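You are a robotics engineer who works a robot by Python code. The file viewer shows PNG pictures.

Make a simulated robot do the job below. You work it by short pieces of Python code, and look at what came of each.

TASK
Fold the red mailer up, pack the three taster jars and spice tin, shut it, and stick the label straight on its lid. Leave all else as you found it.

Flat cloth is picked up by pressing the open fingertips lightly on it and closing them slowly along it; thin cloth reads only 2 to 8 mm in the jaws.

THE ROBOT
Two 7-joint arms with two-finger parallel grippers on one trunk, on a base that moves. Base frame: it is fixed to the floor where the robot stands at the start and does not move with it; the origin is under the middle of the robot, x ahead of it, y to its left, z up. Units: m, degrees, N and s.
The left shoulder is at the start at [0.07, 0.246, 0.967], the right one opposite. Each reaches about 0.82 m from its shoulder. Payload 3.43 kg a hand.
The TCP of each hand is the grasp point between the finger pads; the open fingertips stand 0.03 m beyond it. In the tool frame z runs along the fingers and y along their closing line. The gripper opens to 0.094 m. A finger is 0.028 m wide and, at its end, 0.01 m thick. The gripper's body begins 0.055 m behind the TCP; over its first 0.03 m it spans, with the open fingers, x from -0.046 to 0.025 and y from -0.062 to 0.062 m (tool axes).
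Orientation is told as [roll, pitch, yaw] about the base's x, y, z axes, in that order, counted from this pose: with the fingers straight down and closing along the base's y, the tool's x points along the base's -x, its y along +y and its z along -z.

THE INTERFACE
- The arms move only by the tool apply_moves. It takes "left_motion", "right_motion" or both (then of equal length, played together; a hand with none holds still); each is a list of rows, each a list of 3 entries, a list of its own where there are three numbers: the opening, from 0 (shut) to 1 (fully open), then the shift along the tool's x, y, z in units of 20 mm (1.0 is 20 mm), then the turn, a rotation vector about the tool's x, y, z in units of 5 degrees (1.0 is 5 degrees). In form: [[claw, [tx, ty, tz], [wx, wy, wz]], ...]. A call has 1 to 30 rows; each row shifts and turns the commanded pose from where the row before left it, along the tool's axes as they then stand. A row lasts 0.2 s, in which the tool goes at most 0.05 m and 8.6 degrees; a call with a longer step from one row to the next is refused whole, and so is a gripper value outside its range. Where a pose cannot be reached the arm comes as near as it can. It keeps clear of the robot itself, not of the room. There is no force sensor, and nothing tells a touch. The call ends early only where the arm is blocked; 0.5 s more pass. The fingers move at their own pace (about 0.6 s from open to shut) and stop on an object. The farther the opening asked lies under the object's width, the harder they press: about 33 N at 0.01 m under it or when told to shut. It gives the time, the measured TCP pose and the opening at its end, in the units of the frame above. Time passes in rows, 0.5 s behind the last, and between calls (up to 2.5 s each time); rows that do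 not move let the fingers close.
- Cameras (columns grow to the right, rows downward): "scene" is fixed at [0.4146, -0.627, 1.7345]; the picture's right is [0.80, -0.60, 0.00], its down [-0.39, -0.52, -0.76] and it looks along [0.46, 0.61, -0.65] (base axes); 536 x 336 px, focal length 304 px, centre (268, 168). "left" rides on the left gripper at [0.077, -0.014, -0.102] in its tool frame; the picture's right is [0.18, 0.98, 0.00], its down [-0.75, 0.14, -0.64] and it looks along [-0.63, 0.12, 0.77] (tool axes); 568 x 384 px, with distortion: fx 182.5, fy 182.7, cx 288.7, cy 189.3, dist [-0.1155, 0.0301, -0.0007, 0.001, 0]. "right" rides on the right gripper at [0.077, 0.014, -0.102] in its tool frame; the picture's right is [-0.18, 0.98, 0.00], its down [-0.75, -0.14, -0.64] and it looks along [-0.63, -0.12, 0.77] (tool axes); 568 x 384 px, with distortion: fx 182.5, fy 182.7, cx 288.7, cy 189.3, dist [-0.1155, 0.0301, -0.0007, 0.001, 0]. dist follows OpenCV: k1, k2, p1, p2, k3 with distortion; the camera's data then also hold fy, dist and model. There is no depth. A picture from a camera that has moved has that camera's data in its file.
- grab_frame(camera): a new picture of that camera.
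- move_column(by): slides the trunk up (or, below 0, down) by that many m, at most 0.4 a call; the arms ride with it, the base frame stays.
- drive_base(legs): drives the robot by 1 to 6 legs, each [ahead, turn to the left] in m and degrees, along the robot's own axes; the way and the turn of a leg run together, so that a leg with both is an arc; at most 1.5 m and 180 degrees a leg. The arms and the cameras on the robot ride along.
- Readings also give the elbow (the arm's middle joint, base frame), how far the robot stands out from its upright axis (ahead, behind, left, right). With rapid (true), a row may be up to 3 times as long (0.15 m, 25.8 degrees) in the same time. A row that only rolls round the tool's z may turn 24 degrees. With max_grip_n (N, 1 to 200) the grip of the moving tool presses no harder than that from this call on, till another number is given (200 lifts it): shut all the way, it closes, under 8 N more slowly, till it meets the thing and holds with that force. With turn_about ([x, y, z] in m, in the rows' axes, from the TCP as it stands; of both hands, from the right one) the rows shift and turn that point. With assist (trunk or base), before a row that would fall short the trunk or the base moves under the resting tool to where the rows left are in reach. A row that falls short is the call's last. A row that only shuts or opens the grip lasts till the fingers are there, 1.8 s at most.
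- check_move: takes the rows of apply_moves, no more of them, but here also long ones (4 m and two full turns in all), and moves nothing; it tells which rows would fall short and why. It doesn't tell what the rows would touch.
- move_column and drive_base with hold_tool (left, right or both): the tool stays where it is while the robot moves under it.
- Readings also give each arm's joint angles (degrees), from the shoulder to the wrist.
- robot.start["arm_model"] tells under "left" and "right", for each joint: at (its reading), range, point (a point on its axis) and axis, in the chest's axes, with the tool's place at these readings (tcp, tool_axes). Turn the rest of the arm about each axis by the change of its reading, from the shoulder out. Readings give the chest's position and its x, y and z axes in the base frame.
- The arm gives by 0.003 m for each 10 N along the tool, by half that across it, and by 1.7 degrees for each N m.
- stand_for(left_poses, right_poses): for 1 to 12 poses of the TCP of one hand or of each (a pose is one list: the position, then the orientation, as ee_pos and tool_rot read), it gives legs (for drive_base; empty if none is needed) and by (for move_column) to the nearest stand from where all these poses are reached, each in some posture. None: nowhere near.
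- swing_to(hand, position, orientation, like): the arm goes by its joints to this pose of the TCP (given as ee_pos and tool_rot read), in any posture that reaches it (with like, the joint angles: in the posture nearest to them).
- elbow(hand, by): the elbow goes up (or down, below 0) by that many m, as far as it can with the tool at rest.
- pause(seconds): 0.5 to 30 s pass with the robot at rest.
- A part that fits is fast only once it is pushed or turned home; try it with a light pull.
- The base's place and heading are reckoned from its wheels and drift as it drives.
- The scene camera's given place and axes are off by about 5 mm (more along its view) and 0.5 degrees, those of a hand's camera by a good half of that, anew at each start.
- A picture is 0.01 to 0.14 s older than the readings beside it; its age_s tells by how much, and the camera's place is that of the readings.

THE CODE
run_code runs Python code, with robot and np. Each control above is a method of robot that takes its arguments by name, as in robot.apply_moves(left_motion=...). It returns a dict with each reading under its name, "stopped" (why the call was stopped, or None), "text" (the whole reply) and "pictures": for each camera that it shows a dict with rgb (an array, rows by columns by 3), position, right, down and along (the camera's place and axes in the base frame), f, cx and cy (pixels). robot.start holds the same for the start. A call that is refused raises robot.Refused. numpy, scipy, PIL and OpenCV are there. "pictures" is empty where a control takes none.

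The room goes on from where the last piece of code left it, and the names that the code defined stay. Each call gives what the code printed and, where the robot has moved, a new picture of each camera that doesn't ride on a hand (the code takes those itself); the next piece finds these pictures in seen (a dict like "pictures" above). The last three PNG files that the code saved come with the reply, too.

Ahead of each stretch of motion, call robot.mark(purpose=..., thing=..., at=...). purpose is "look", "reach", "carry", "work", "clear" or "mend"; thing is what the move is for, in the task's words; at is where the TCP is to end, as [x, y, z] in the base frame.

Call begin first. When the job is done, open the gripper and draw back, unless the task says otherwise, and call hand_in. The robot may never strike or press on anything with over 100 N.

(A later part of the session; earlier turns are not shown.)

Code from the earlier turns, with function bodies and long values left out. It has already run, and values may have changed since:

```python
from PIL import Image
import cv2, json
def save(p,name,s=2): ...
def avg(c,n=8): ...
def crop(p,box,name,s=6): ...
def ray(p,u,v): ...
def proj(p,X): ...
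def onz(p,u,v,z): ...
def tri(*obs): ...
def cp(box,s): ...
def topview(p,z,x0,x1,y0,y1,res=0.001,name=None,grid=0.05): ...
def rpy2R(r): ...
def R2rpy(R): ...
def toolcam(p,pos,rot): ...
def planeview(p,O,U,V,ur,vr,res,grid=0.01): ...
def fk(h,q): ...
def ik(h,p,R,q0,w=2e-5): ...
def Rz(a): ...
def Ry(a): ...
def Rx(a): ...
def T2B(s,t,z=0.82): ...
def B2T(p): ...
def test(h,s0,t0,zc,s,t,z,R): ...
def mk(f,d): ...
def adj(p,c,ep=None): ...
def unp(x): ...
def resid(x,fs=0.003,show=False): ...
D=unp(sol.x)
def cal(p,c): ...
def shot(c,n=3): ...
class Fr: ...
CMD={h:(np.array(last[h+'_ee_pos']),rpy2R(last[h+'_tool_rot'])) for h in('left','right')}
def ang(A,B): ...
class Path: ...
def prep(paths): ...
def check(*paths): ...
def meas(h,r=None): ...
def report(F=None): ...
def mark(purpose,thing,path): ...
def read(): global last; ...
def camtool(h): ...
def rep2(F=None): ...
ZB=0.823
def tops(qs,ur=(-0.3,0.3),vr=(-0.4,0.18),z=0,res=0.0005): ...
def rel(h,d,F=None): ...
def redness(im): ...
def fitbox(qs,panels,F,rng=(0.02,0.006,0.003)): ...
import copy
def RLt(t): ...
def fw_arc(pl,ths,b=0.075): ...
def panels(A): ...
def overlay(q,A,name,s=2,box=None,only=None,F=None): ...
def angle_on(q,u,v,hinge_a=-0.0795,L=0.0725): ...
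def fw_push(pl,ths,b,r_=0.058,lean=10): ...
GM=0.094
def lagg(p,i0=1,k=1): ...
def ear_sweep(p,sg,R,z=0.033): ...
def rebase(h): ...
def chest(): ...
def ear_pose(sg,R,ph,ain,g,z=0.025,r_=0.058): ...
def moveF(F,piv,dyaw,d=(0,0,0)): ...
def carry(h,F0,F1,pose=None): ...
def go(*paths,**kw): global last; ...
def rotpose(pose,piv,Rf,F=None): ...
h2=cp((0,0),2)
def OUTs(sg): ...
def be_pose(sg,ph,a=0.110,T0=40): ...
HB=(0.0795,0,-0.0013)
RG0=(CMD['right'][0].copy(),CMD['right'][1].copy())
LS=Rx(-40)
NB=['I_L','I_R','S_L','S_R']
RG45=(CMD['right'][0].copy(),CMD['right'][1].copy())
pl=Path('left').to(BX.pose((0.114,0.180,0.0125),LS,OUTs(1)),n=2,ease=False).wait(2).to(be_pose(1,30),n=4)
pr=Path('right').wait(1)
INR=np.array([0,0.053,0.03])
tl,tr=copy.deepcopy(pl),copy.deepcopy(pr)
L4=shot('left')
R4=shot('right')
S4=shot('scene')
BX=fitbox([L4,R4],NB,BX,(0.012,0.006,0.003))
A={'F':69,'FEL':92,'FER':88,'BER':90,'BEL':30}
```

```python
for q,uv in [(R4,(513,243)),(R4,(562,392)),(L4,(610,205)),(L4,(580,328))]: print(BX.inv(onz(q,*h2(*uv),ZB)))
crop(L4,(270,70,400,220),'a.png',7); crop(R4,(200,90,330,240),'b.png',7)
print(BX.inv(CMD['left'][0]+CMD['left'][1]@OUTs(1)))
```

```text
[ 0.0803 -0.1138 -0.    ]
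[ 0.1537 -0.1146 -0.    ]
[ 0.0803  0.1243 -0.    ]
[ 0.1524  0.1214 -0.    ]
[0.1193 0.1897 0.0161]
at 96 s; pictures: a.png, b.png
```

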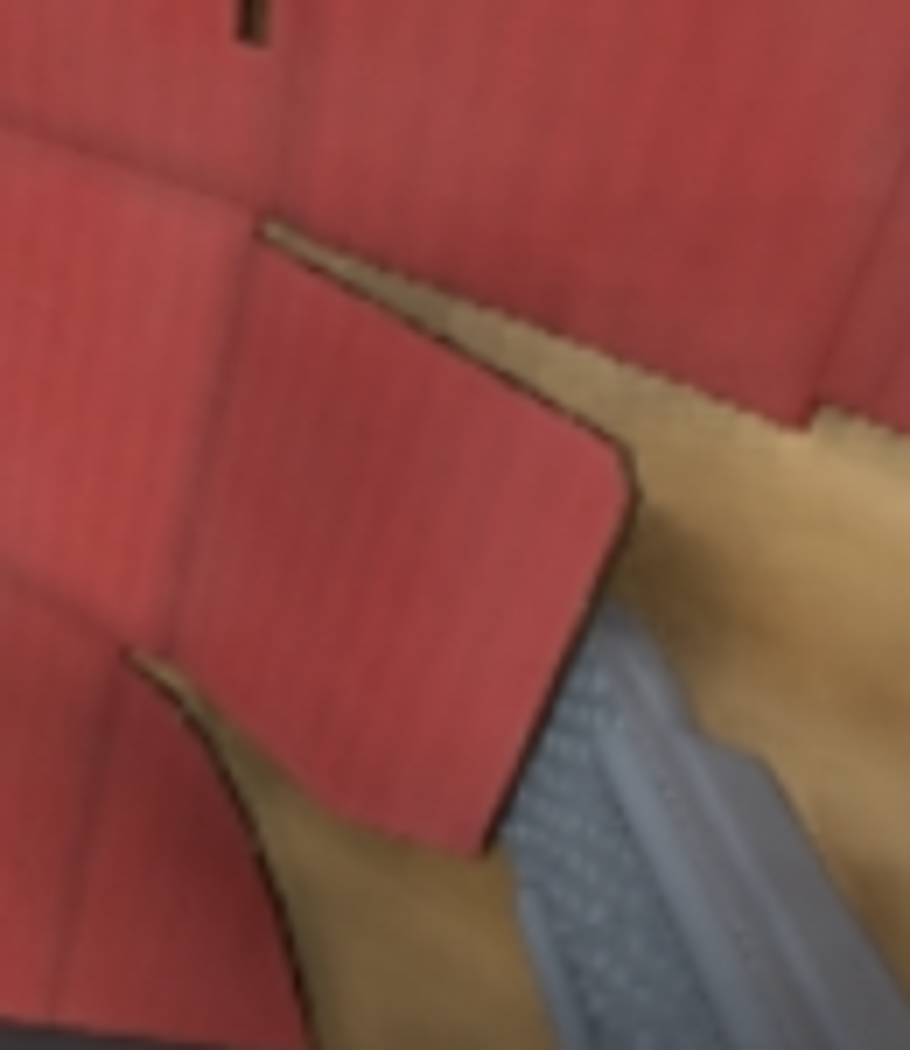

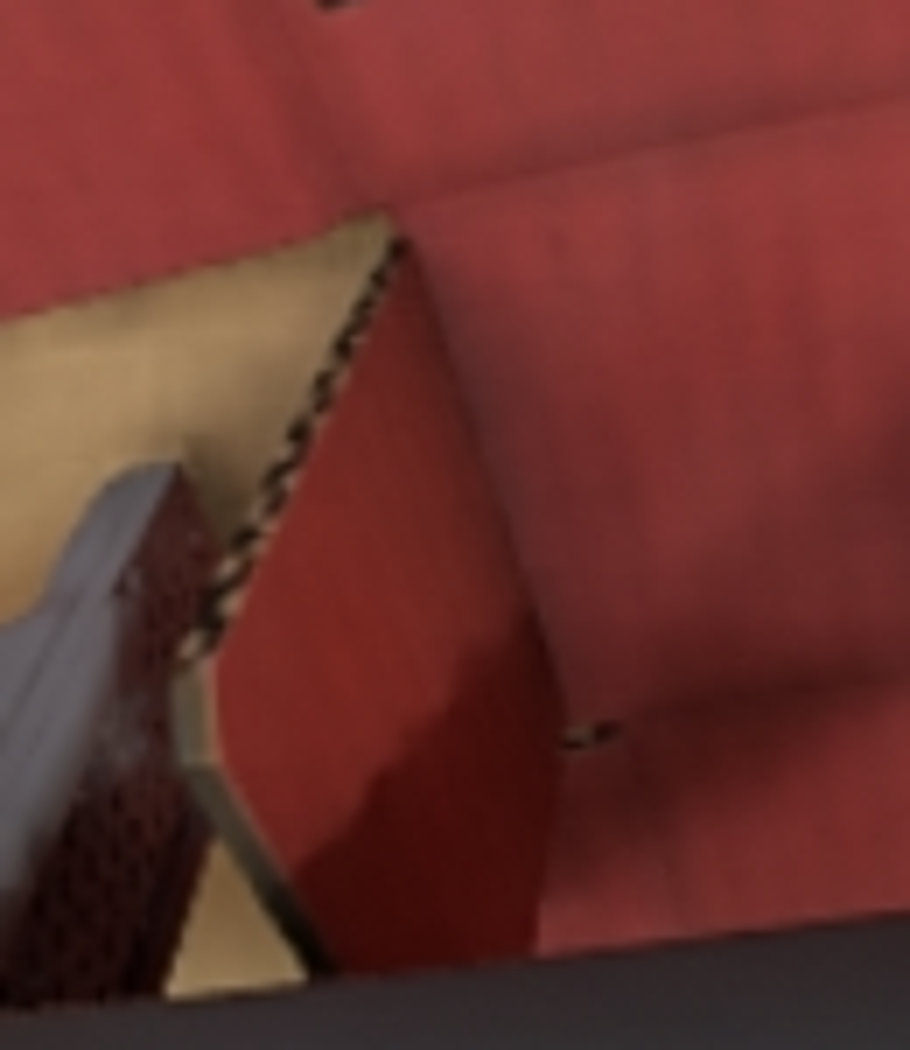

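```python
BX=Fr(BX.P(0.0005,0.0035,0),BX.yaw-0.3)
def be_pose(sg,ph,a=0.111,T0=40,hg=0.048):
    t=np.radians(ph); c=np.array([a,sg*0.121,-0.0013]); d=np.array([0,sg*np.cos(t),np.sin(t)]); n=np.array([0,sg*np.sin(t),-np.cos(t)]); o=np.array([0,sg*hg,0.03])
    if ph<=90-T0: return BX.pose(c+0.075*d+0.002*n,Rx(-sg*T0),o-[0,0,0.024])
    r_=0.051+0.007*np.clip((ph-50)/50,0,1); tilt=max(10,90-ph)
    return BX.pose(c+r_*d+0.002*n,Rx(-sg*tilt),o)
pl=Path('left').add(be_pose(1,26)).add(be_pose(1,35)).add(be_pose(1,42)).wait(1).wait(1,0.052/GM)
p_=be_pose(1,68,hg=0.027); pl.to(p_,n=2,ease=False)
for ph in (76,84,96,109,122,136,150,162,172): pl.add(be_pose(1,ph,hg=0.027))
pl.wait(4)
for ph in (158,135,112): pl.add(be_pose(1,ph,hg=0.027))
pl.to(BX.pose((0.103,0.1215,0.026),Ry(20)),via=[BX.P(0.108,0.12,0.06)],n=5)
check(copy.deepcopy(pl))
mark('work','back left ear of the red mailer',pl); go(pl); report()
L4=shot('left'); R4=shot('right')
A={'F':69,'FEL':92,'FER':88,'BER':90,'BEL':90}; overlay(L4,A,'a.png',only=['B','BEL','base','OL','IL','DL','L']); overlay(R4,A,'b.png',only=['B','BEL','base','OL','IL','BER'])
```

```text
check 28 rows: every row is in reach
Traceback (most recent call last):
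  File "code54", line 15, in <module>
    mark('work','back left ear of the red mailer',pl); go(pl); report()
                                                       ~~^^^^
  File "code45", line 7, in go
    last=robot.apply_moves(**{p.h+'_motion':p.rows()[i:j] for p in paths},**kw)
Refused: row 6 steps farther than a row can; nothing moved
at 96 s; pictures: scene
```

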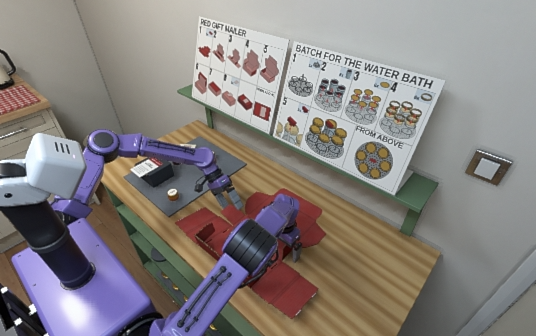

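```python
pl=Path('left').add(be_pose(1,26)).add(be_pose(1,35)).add(be_pose(1,42)).wait(1).wait(1,0.052/GM)
pl.to(be_pose(1,66,hg=0.027),n=2,ease=False)
for ph in (74,82,95,109,122,136,150,162,172): pl.add(be_pose(1,ph,hg=0.027))
pl.wait(4)
for ph in (158,135,112): pl.add(be_pose(1,ph,hg=0.027))
pl.to(BX.pose((0.103,0.1215,0.026),Ry(20)),via=[BX.P(0.108,0.12,0.06)],n=5)
mark('work','back left ear of the red mailer',pl); go(pl); report()
L4=shot('left'); R4=shot('right')
A={'F':69,'FEL':92,'FER':88,'BER':90,'BEL':90}; overlay(L4,A,'a.png',only=['B','BEL','base','OL','IL','DL','L']); overlay(R4,A,'b.png',only=['B','BEL','base','OL','IL','BER'])
```

```text
left tip [0.1017 0.1209 0.0242] err mm [-1.3 -0.6 -1.8] rot err [-0.1  0.6 -0.3] gap 0.0519 q [ 113.   -1.   35.   54.    9. -103.   62.]
right tip [ 0.1155 -0.1013  0.001 ] err mm [1.3 2.4 6.7] rot err [ 1.  -0.2  0. ] gap 0.0934 q [128.   6.  23.  82. -12. -63.  45.]
at 102 s; pictures: scene, a.png, b.png
```

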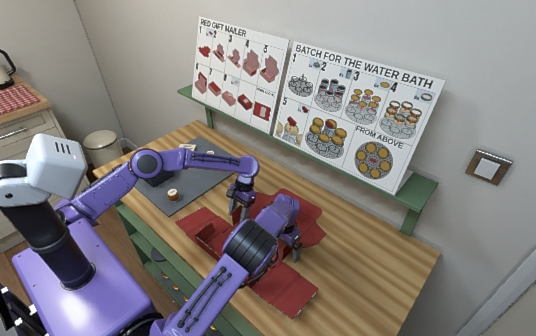

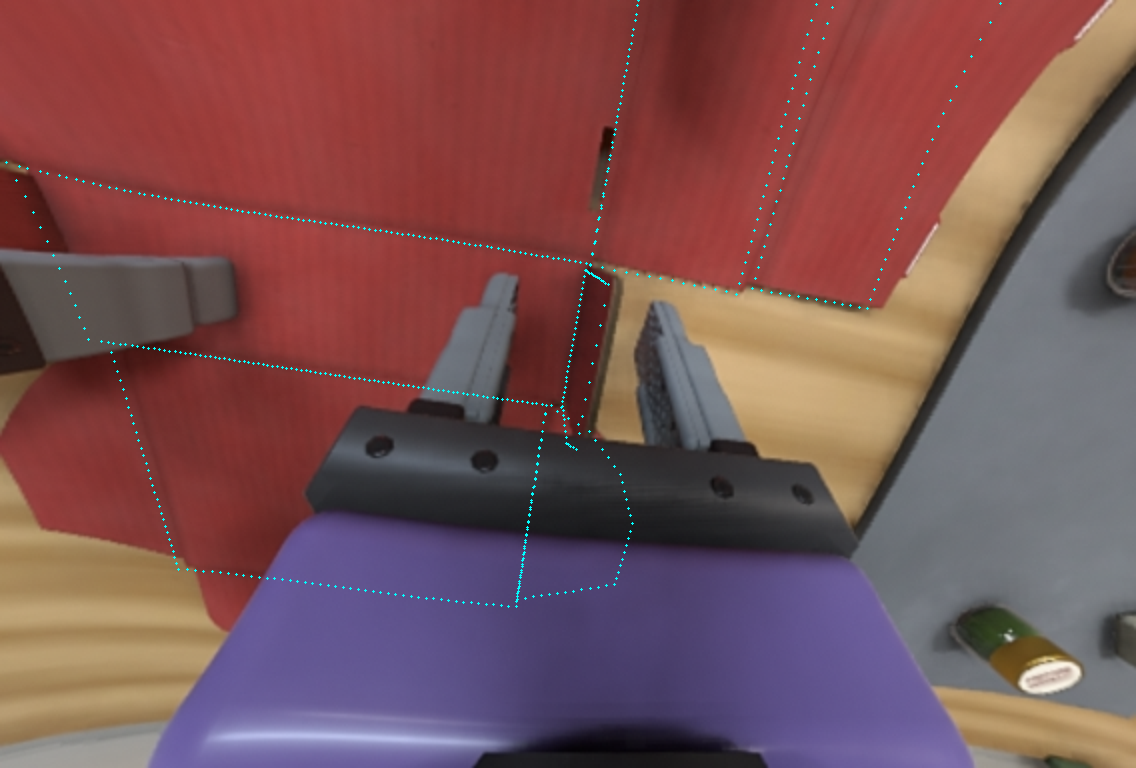

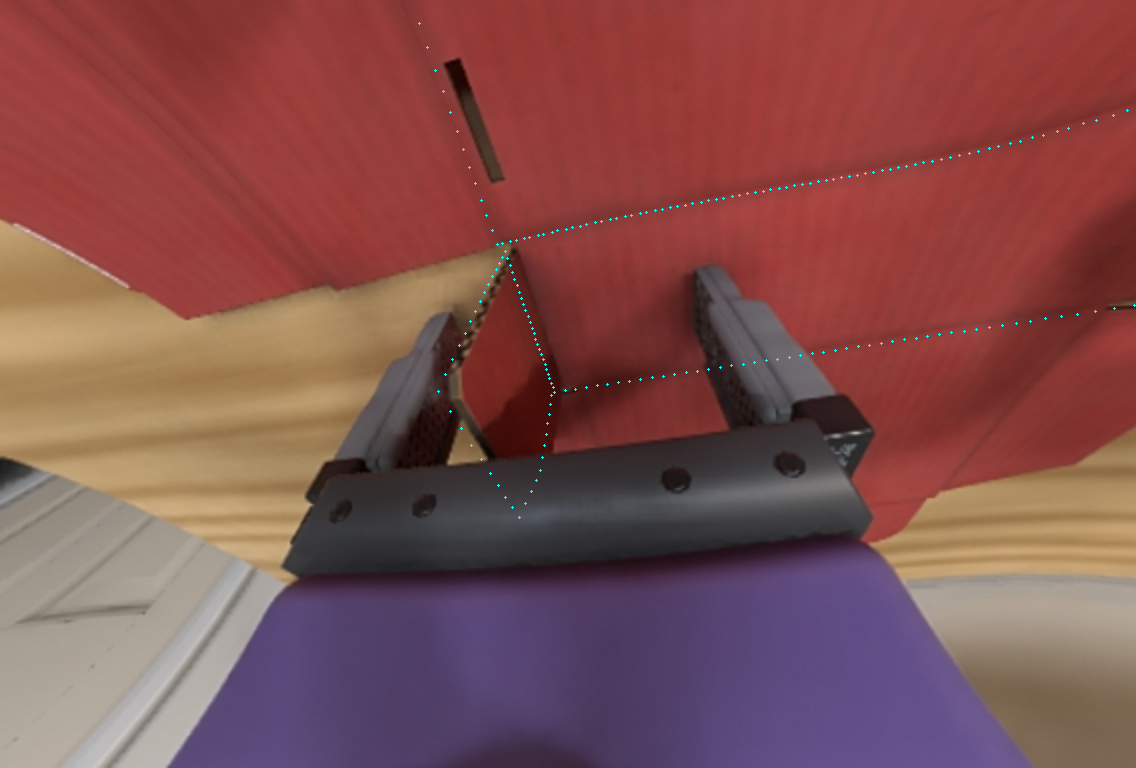

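```python
rebase('left')
pl=Path('left').to(BX.pose((0.103,0.1215,0.025),Ry(20)),n=1,g=0).wait(1,0)
mark('reach','back left ear of the red mailer',pl); go(pl); report()
LG0=(CMD['left'][0].copy(),CMD['left'][1].copy())
RGt=BX.pose((0.0715,-0.1215-0.002,0.042),Ry(21))
pr=Path('right').to(RGt,via=[BX.P(0.112,-0.108,0.04)],n=7,g=0.7,gf=(.6,.61))
pl=Path('left').wait(2)
for th in (3,9,16,23,30,37,43,47): pl.add(rotpose(LG0,HB,Ry(-th)))
tl,tr=copy.deepcopy(pl),copy.deepcopy(pr); prep([tl,tr])
for th in (15,30,41): tr.add(rotpose(RGt,HB,Ry(-th)))
check(tl,tr)
mark('work','back wall of the red mailer',pl); go(pl,pr); report()
L4=shot('left'); R4=shot('right')
BX=fitbox([L4,R4],NB,BX,(0.012,0.006,0.003))
A={'F':69,'FEL':92,'FER':88,'BER':90,'BEL':90,'B':47}; overlay(L4,A,'a.png',only=['B','BEL','base','OL','IL','DL','L']); overlay(R4,A,'b.png',only=['B','BEL','base','OR','IR','BER'])
```

```text
left tip [0.1023 0.1224 0.0254] err mm [-0.7  0.9  0.4] rot err [ 0.4 -0.1  0.1] gap 0.0064 q [ 113.   -1.   35.   54.    8. -102.   62.]
right tip [ 0.1155 -0.1011  0.0011] err mm [1.2 2.6 6.8] rot err [ 0.9 -0.2  0. ] gap 0.0936 q [128.   6.  23.  82. -12. -63.  45.]
check 13 rows: every row is in reach
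left tip [0.0781 0.1206 0.0363] err mm [ 1.8 -0.9  2.5] rot err [-0.3 -0.5  0.1] gap 0.0064 q [153. -14.  23. 112. -40. -20.  75.]
right tip [ 0.0726 -0.1227  0.0426] err mm [1.1 0.8 0.6] rot err [-0.1 -0.2 -0.1] gap 0.0658 q [125.   9.  25.  71.   7. -97.  48.]
fit n 76 rms mm 1.02 rel [-0.  -1.2  0. ] 0.75 T [ 0.138  -0.1869  0.823 ] 2.4
at 106 s; pictures: scene, a.png, b.png
```

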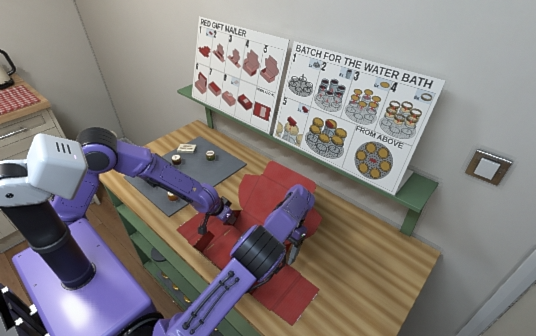

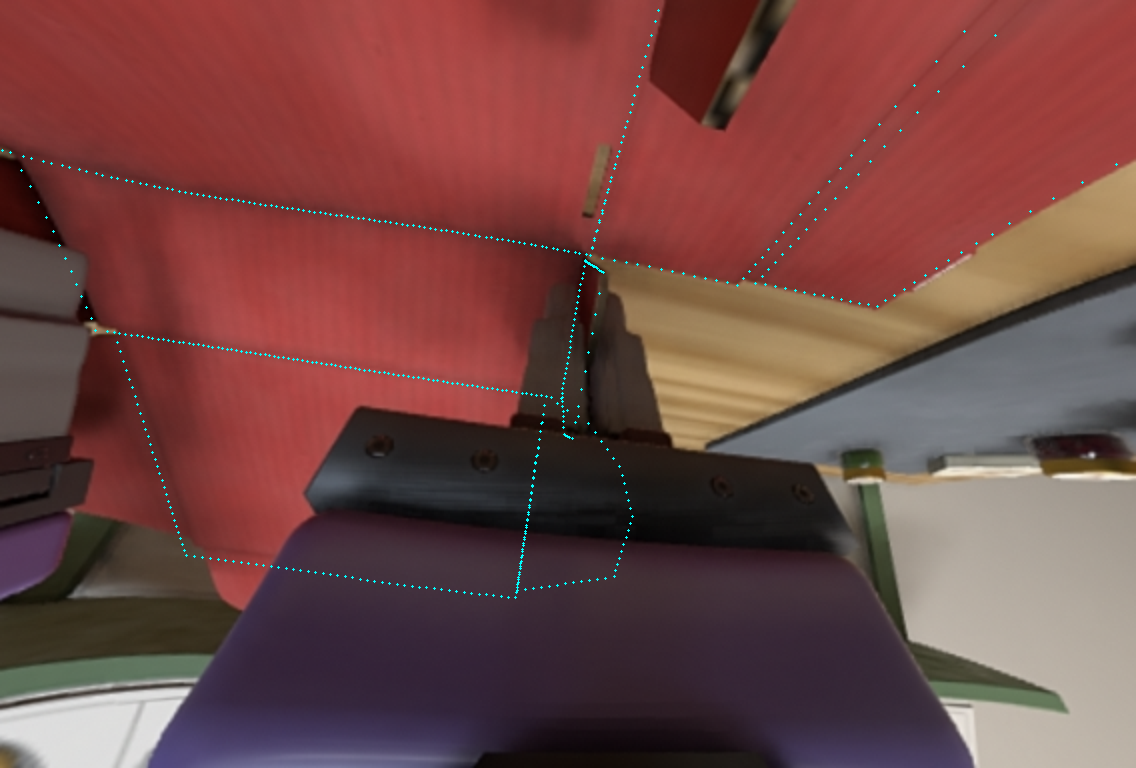

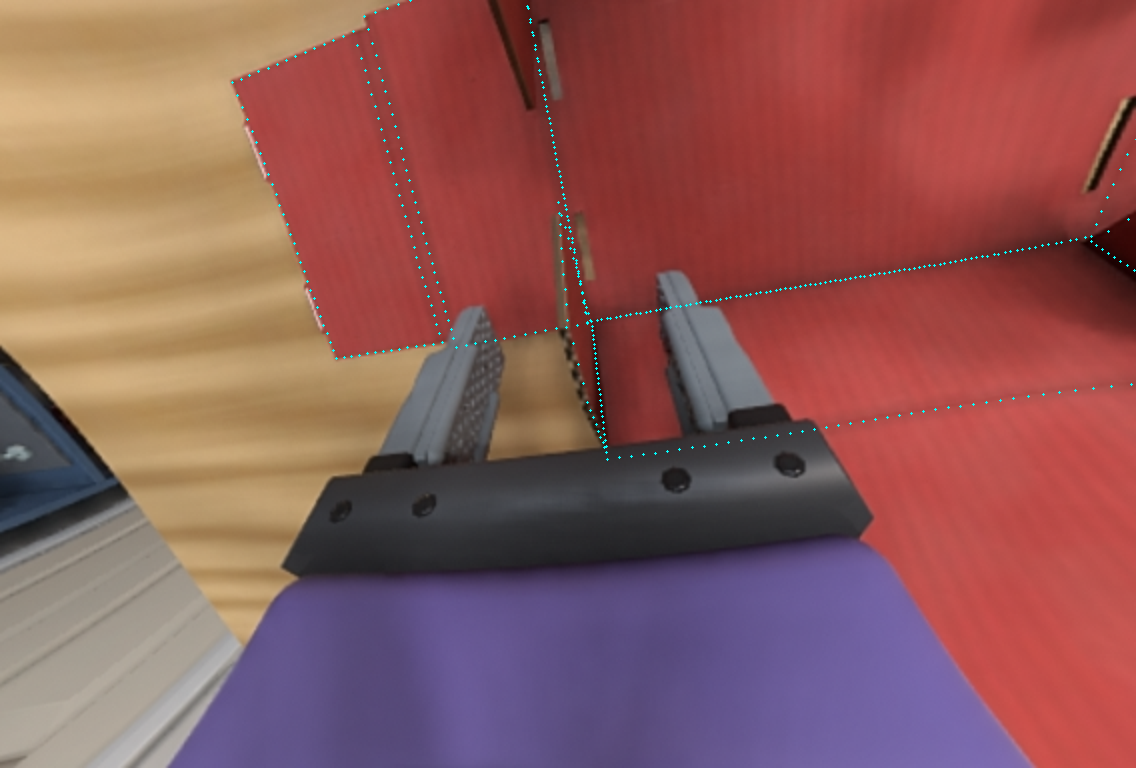

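```python
from scipy.optimize import minimize
LO,LS_,LI=0.0745,0.0075,0.0703
def chain(th):
    a=np.cumsum(th); d=np.stack([-np.cos(a),np.sin(a)],1)*np.array([LO,LS_,LI])[:,None]
    return np.vstack([[0,-0.0013],[0,-0.0013]+np.cumsum(d,0)])
def hand2d(c,tau,g):
    t=np.radians(tau); ez=np.array([np.sin(t),-np.cos(t)]); ey=np.array([np.cos(t),np.sin(t)]); h=g/2+0.0005; R=[]
    for s_ in(-1,1):
        for y0,y1,z0,z1 in[(h,h+0.010,-0.022,0),(h-0.0025,h+0.014,-0.085,-0.022)]:
            R.append((c+ey*s_*(y0+y1)/2+ez*(z0+z1)/2,ey,ez,(y1-y0)/2,(z1-z0)/2))
    R.append((c+ez*(-0.115),ey,ez,0.062,0.03)); return R
def sdbox(P_,b):
    q=np.abs(np.stack([(P_-b[0])@b[1],(P_-b[0])@b[2]],1))-[b[3],b[4]]
    return np.linalg.norm(np.maximum(q,0),axis=1)+np.minimum(q.max(1),0)
UU=np.linspace(0,1,120)[:,None]
def sim(wps,nsub=25):
    th=np.zeros(3); st_=np.zeros(3); out=[]; EAR=(np.array([0.003,0.035]),np.array([1.,0]),np.array([0,1.]),0.0013,0.034)
    for w0,w1 in zip(wps[:-1],wps[1:]):
        for u in np.linspace(0,1,nsub+1)[1:]:
            w=np.array(w0)*(1-u)+np.array(w1)*u; B=hand2d(w[:2],w[2],w[3])+[EAR]
            def E(x):
                C=chain(x); P_=np.vstack([C[0]+(C[1]-C[0])*UU,C[1]+(C[2]-C[1])*UU[::12],C[2]+(C[3]-C[2])*UU])
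                pen=sum(max(0,0.0013-sdbox(P_,b).min())**2 for b in B)+max(0,-0.0013-C[3,1])**2
                return 0.1*((x-st_)**2).sum()+1e4*pen
            th=minimize(E,th,method='Nelder-Mead',options=dict(xatol=1e-4,fatol=1e-8,initial_simplex=th+np.vstack([np.zeros(3),np.eye(3)*0.01]))).x
            st_=np.maximum(st_,0.53*(th-0.12))
        out.append((w,th.copy(),B))
    return out
def draw(out,name):
    W=300; n=len(out); im=np.full((W*((n+4)//5),W*5,3),255,np.uint8)
    for i,(w,th,B) in enumerate(out):
        o=np.array([(i%5)*W+190,(i//5)*W+W-20]); f=lambda p:tuple(int(v) for v in o+np.array([p[0],-p[1]])*1100)
        cv2.line(im,f((-.17,-.003)),f((.09,-.003)),(150,150,150),1)
        C=chain(th)
        for a,b in zip(C[:-1],C[1:]): cv2.line(im,f(a),f(b),(220,0,0),2)
        for b in B: cv2.polylines(im,[np.array([f(b[0]+b[1]*b[3]*x+b[2]*b[4]*y) for x,y in[(1,1),(1,-1),(-1,-1),(-1,1)]])],True,(0,0,0),1)
        cv2.putText(im,'%d: %s'%(i+1,np.degrees(th).round().astype(int)),((i%5)*W+5,(i//5)*W+15),0,0.45,(0,0,200),1)
    Image.fromarray(im).save(name)
def wp(inner,tau,g):   # inner = tip of the inner finger's pad
    t=np.radians(tau); return (inner[0]-np.cos(t)*g/2,inner[1]-np.sin(t)*g/2,tau,g)
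SW=[wp((-0.145,-0.03),42,0),wp((-0.140,0.016),42,0),wp((-0.130,0.040),42,0),wp((-0.114,0.064),42,0),wp((-0.090,0.084),42,0),wp((-0.060,0.096),42,0.0),wp((-0.032,0.102),42,0.022),wp((-0.008,0.103),42,0.040),
    wp((0.014,0.100),42,0.048),wp((0.032,0.092),38,0.048),wp((0.043,0.081),30,0.053),wp((0.047,0.068),22,0.053),wp((0.045,0.054),14,0.050),wp((0.038,0.041),7,0.042),wp((0.027,0.029),0,0.031),wp((0.016,0.021),0,0.021),wp((0.010,0.018),0,0.015)]
out=sim(SW,14); draw(out,'a.png')
```

```text
at 106 s; pictures: a.png
```

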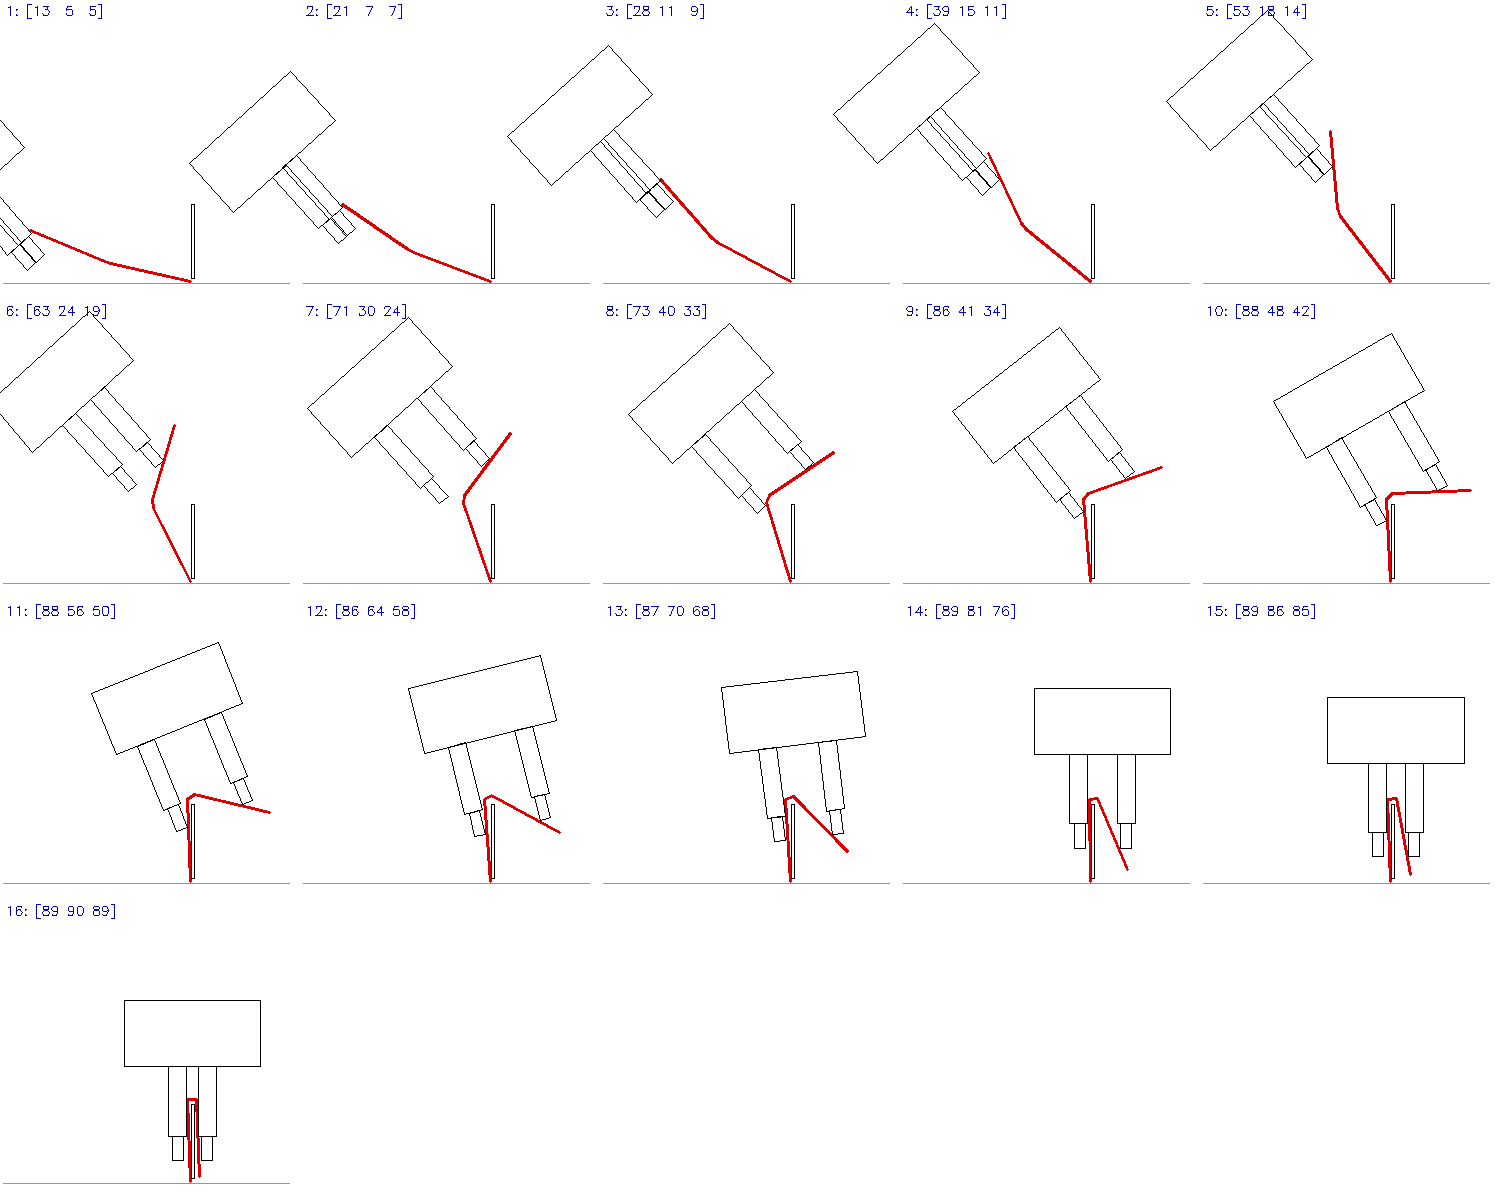

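```python
def sw_pose(sg,w,a=-0.008):
    return BX.pose((a,sg*(0.123-w[0]),w[1]),Rx(-sg*w[2]))
rebase('right')
pr=Path('right').to(BX.pose((0.072,-0.1218,0.042),Ry(21)),n=1,g=0).wait(1,0)
mark('reach','back right ear of the red mailer',pr); go(pr); report()
RG47=(CMD['right'][0].copy(),CMD['right'][1].copy())
pl=Path('left').wait(1,0.45)
up=(CMD['left'][0]-CMD['left'][1][:,2]*0.062,CMD['left'][1])
pl.to(up,n=2,ease=False).to(sw_pose(1,wp((-0.178,0.016),42,0)),g=0,gf=(.3,.31),via=[BX.P(0.02,0.22,0.13),BX.P(-0.008,0.31,0.10)],n=8)
pr=Path('right').wait(3)
for th in (4,11,19,27,34,40): pr.add(rotpose(RG47,HB,Ry(-th)))
RG87=pr.end[:2]
pr.wait(1).to(rotpose(RG87,(0,-0.16,0),Rx(7)),n=3)
tl,tr=copy.deepcopy(pl),copy.deepcopy(pr); prep([tl,tr]); tr.add(RG87)
for w in SW[1::2]: tl.add(sw_pose(1,w))
check(tl,tr)
```

```text
left tip [0.0797 0.1206 0.0363] err mm [ 1.8 -1.   2.5] rot err [-0.1 -0.5  0. ] gap 0.0064 q [153. -13.  24. 112. -40. -20.  75.]
right tip [ 0.072  -0.1204  0.0413] err mm [-0.   1.4 -0.7] rot err [0.3 0.1 0.5] gap 0.0063 q [124.   9.  26.  70.   8. -98.  48.]
check 21 rows: every row is in reach
at 107 s; pictures: scene
```

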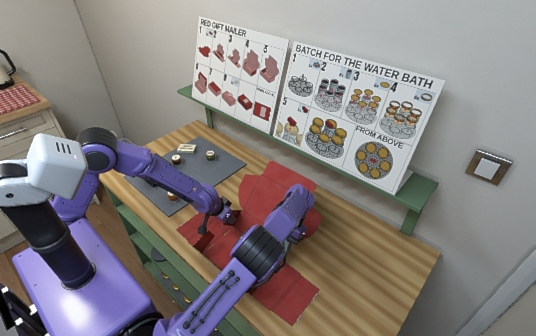

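```python
def sw_pose(sg,w,a=0.030,lean=15):
    return BX.pose((a,sg*(0.123-w[0]),w[1]),Rx(-sg*w[2])@Ry(-lean))
B0=BX; B1=moveF(BX,(0,0,0),0,(0,-0.05,0))
pl=Path('left').to(carry('left',B0,B1),n=4); pr=Path('right').to(carry('right',B0,B1),n=4); BX=B1
RG47=pr.end[:2]
pl.wait(1,0.45)
up=(pl.end[0]-pl.end[1][:,2]*0.062,pl.end[1])
pl.to(up,n=2,ease=False).to(sw_pose(1,wp((-0.178,0.015),42,0)),g=0,gf=(.3,.31),via=[BX.P(0.02,0.22,0.13),BX.P(0.03,0.30,0.10)],n=8)
pr.wait(3)
for th in (4,11,19,27,34,40): pr.add(rotpose(RG47,HB,Ry(-th)))
RG87=pr.end[:2]
pr.wait(1).to(rotpose(RG87,(0,-0.16,0),Rx(7)),n=3)
tl,tr=copy.deepcopy(pl),copy.deepcopy(pr); prep([tl,tr]); tr.add(RG87)
for w in SW[1::2]: tl.add(sw_pose(1,w))
check(tl,tr)
mark('work','back wall of the red mailer',pr); go(pl,pr); report()
L4=shot('left'); R4=shot('right'); S4=shot('scene')
save(L4,'a.png'); save(R4,'b.png'); crop(S4,(160,130,360,336),'c.png',5)
```

```text
check 25 rows: every row is in reach
left tip [0.0315 0.3017 0.0128] err mm [ 1.5  0.7 -2.2] rot err [ 0.2 -0.1  0.4] gap 0.0 q [141.  70.  20. 122. -42. -32.  32.]
right tip [ 0.046  -0.1251  0.0322] err mm [0.1 0.3 0.7] rot err [-0.2  0.6  0.1] gap 0.0062 q [153.  25.  10. 119. -41. -28.  42.]
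at 111 s; pictures: scene, a.png, b.png, c.png
```

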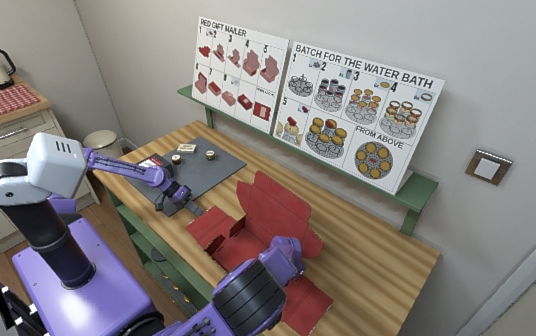

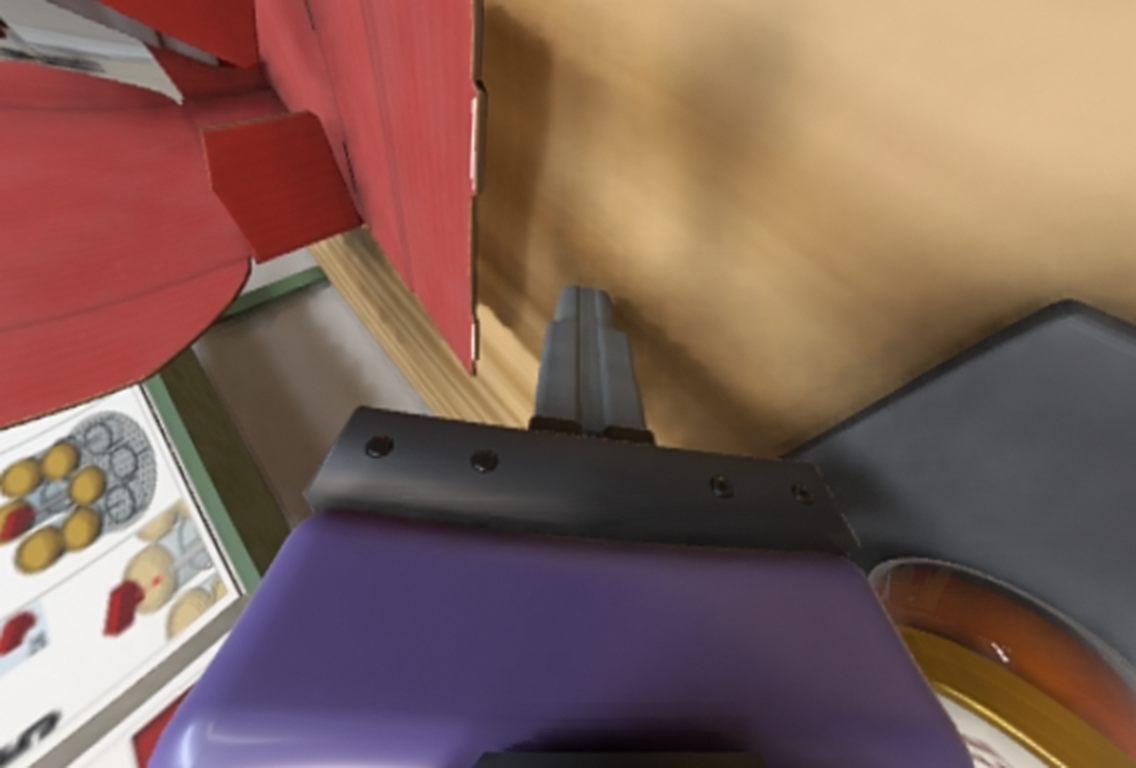

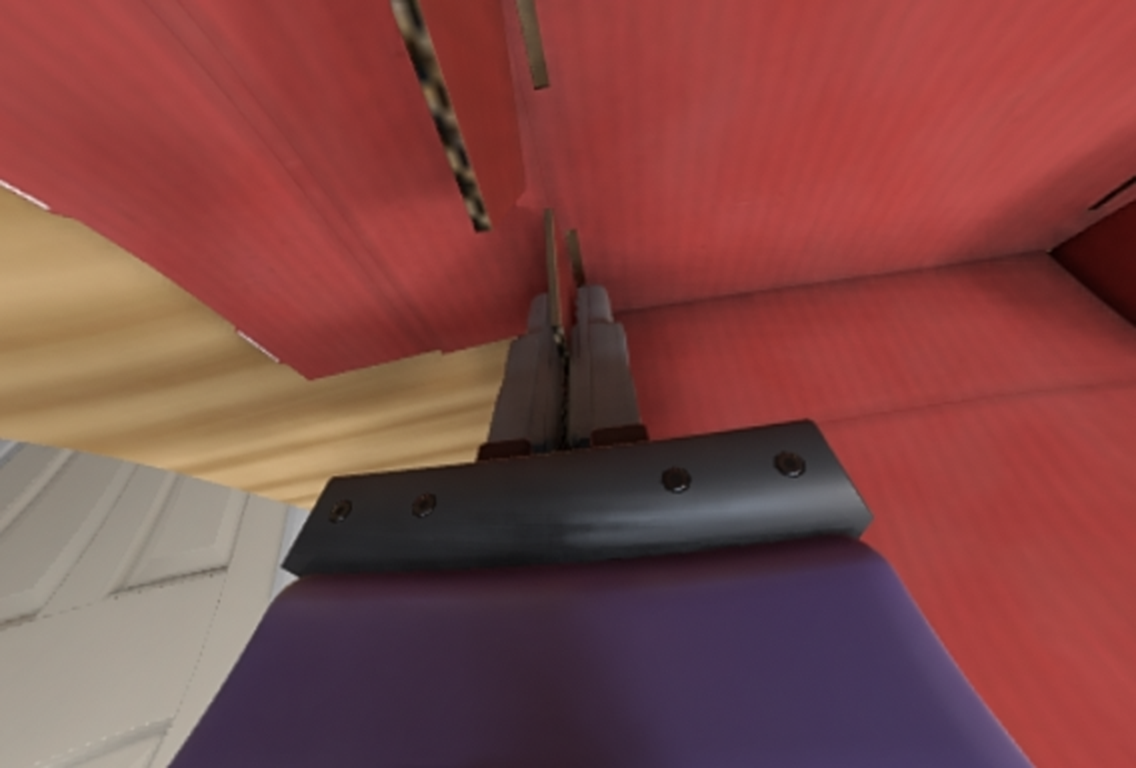

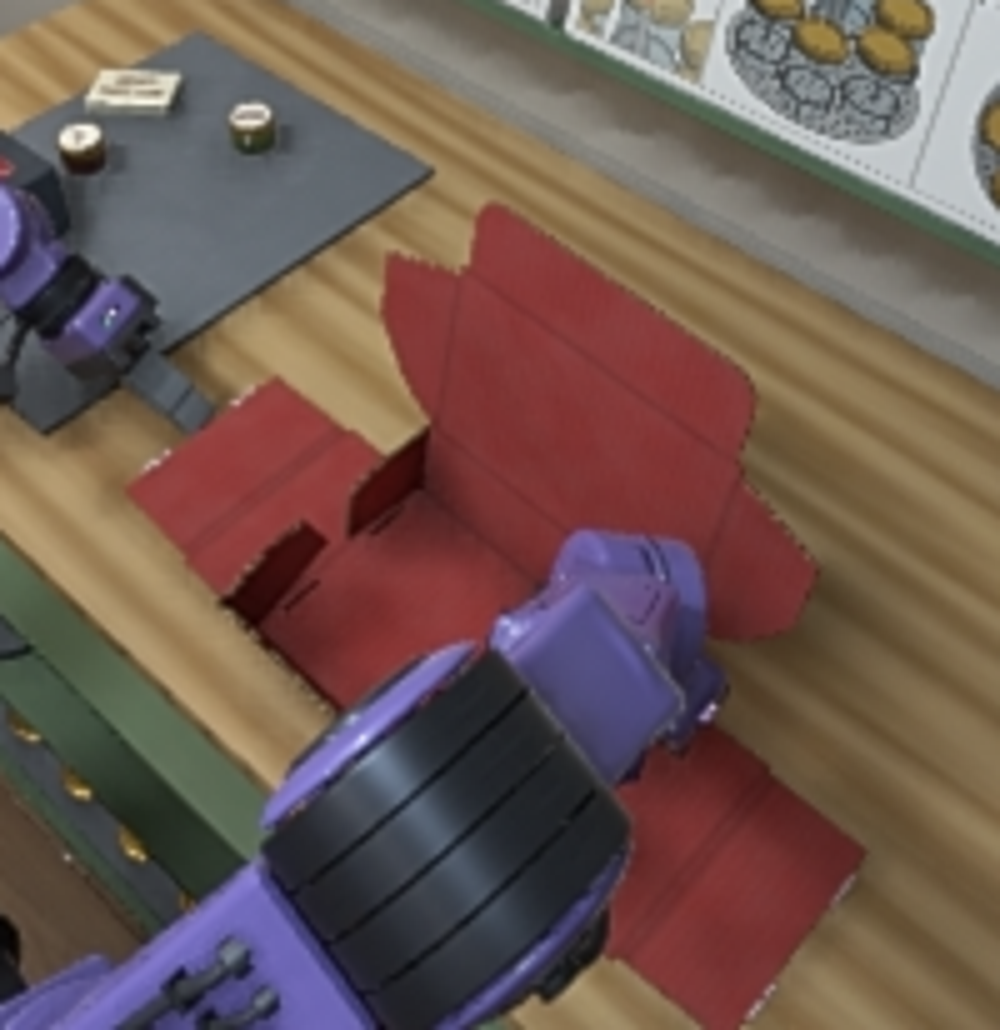

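```python
sc=cp((160,130),5)
for n,a,b in [('I back',(473,374),(277,378)),('base BL',(362,226),(418,485)),('ear top hinge',(257,262),(430,428)),('ear tip',(203,130),(353,488))]:
    X,e=tri((L4,*h2(*a)),(S4,*sc(*b))); print(n,BX.inv(X),e)
X,e=tri((R4,*h2(1050,251)),(S4,*sc(421,488))); print(BX.inv(X),e)
for uv in [(0,190),(311,380)]: print(BX.inv(onz(R4,*h2(*uv),ZB)))
p,R=meas('left'); print('jar top centre in tool',R.T@(D['orange']-p))
u=proj(L4,D['orange']); print(u*2)
```

```text
I back [0.0822 0.2686 0.0448] [0.0008, 0.0008]
base BL [0.0836 0.1184 0.0312] [0.0014, 0.0014]
ear top hinge [0.09   0.1073 0.0986] [0.002, 0.002]
ear tip [0.0173 0.114  0.0897] [0.002, 0.002]
[0.0806 0.1122 0.0337] [0.0004, 0.0004]
[-0.0395 -0.2798 -0.    ]
[ 0.0722 -0.2803 -0.    ]
jar top centre in tool [-0.0214  0.0887 -0.0996]
[[933.0333 740.8477]]
at 111 s; pictures: none, as the robot has not moved
```

```python
BX=Fr(BX.P(0.001,-0.003,0),BX.yaw)
SW[1]=wp((-0.134,0.018),42,0); SW[2]=wp((-0.126,0.040),42,0); SW[3]=wp((-0.111,0.063),42,0)
RHOLD=rotpose((RG87[0]+np.array([0,0,-0.002]),RG87[1]),(0,-0.1215,0),Rx(-1.0))
pr=Path('right').to(rotpose(RG87,(0,-0.16,0),Rx(8.2)),n=1).wait(2).to(RHOLD,n=3)
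pl=Path('left').to(sw_pose(1,wp((-0.137,0.0135),42,0)),n=3).add(sw_pose(1,SW[1])).wait(1).add(sw_pose(1,SW[2])).add(sw_pose(1,SW[3]))
mark('work','left side wall of the red mailer',pl); go(pl,pr); report()
L4=shot('left'); R4=shot('right'); S4=shot('scene')
BX=fitbox([R4,S4],['I_R','S_L','S_R'],BX,(0.012,0.006,0.003))
A={'F':69,'FEL':92,'FER':88,'BER':90,'BEL':88,'B':87,'OL':28,'SL':11,'IL':9}; overlay(L4,A,'a.png',only=['B','BEL','base','OL','IL','FEL']); overlay(R4,A,'b.png',only=['B','BEL','base','OR','IR','BER']); overlay(S4,A,'c.png',5,(160,130,360,336))
```

```text
left tip [0.0316 0.2328 0.0609] err mm [ 1.6 -1.2 -2.1] rot err [ 0.2 -0.1  0.4] gap 0.0 q [143.  55.  26. 125. -40. -25.  42.]
right tip [ 0.0447 -0.1173  0.0274] err mm [-0.3  1.   2.4] rot err [ 0.4 -0.2  0. ] gap 0.0063 q [153.  14.  10. 120. -43. -25.  48.]
fit n 54 rms mm 1.08 rel [2.4 4.5 0. ] -2.05 T [ 0.1434 -0.2352  0.823 ] 0.3
at 113 s; pictures: scene, a.png, b.png, c.png
```

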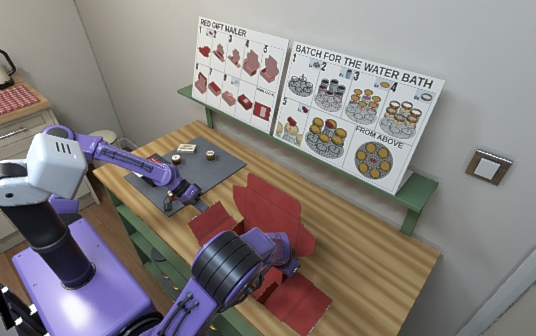

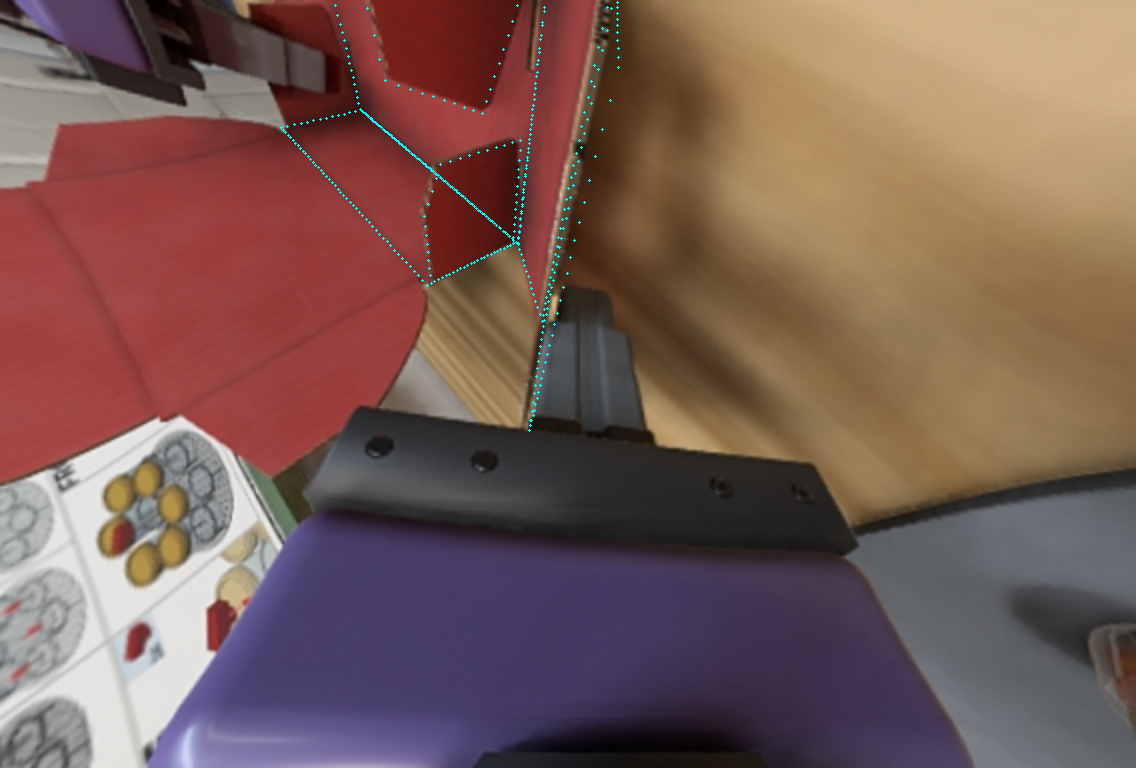

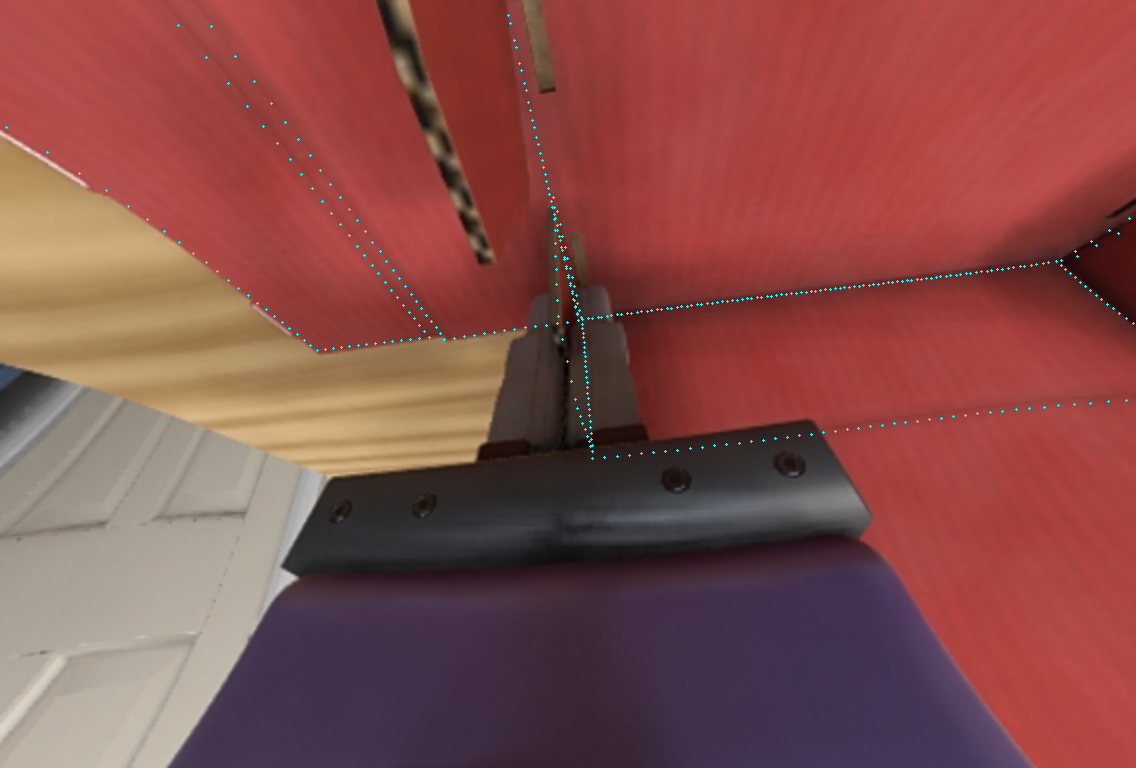

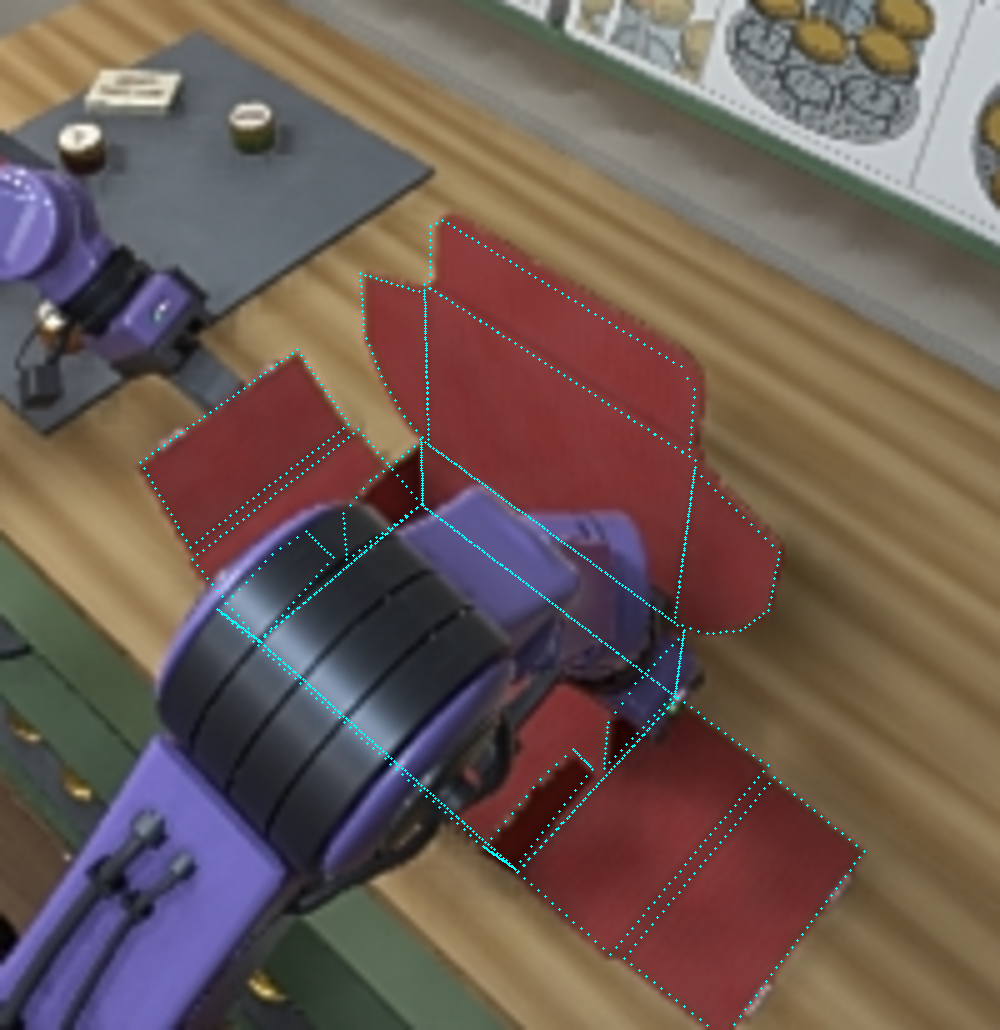

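```python
rebase('left')
SW[8]=wp((0.014,0.101),42,0.052); SW[9]=wp((0.032,0.094),38,0.052); SW[10]=wp((0.043,0.083),30,0.057); SW[11]=wp((0.047,0.070),22,0.057); SW[12]=wp((0.045,0.056),14,0.053); SW[13]=wp((0.038,0.043),7,0.045); SW[14]=wp((0.027,0.031),0,0.034); SW[15]=wp((0.017,0.022),0,0.024)
def sw_run(p,sg,idx,k=1,**kw):
    i0=len(p.pts)
    for i in idx: p.add(sw_pose(sg,SW[i],**kw),SW[i][3]/GM)
    return lagg(p,i0,k)
pl=sw_run(Path('left'),1,range(4,11))
mark('work','left side wall of the red mailer',pl); go(pl); report()
L4=shot('left'); R4=shot('right'); S4=shot('scene')
BX=fitbox([R4,S4],['I_R','S_L','S_R'],BX,(0.012,0.006,0.003))
A={'F':69,'FEL':92,'FER':88,'BER':90,'BEL':88,'B':87,'OL':86,'SL':48,'IL':42}; overlay(L4,A,'a.png',only=['B','BEL','base','OL','IL','FEL']); overlay(R4,A,'b.png',only=['B','BEL','base','OL','IL']); overlay(S4,A,'c.png',5,(160,130,360,336))
```

```text
left tip [0.0283 0.1052 0.0721] err mm [-1.7  0.5  3.3] rot err [-0.6 -0.2 -0.2] gap 0.0571 q [143.  19.  36. 116. -32. -20.  57.]
right tip [ 0.0471 -0.1215  0.0281] err mm [ 0.2 -0.2  3.1] rot err [ 0.3 -0.2 -0.2] gap 0.0063 q [153.  14.  10. 120. -43. -25.  48.]
fit n 55 rms mm 0.81 rel [-2.2 -1.2  0. ] 0.17 T [ 0.1412 -0.2365  0.823 ] 0.5
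at 116 s; pictures: scene, a.png, b.png, c.png
```

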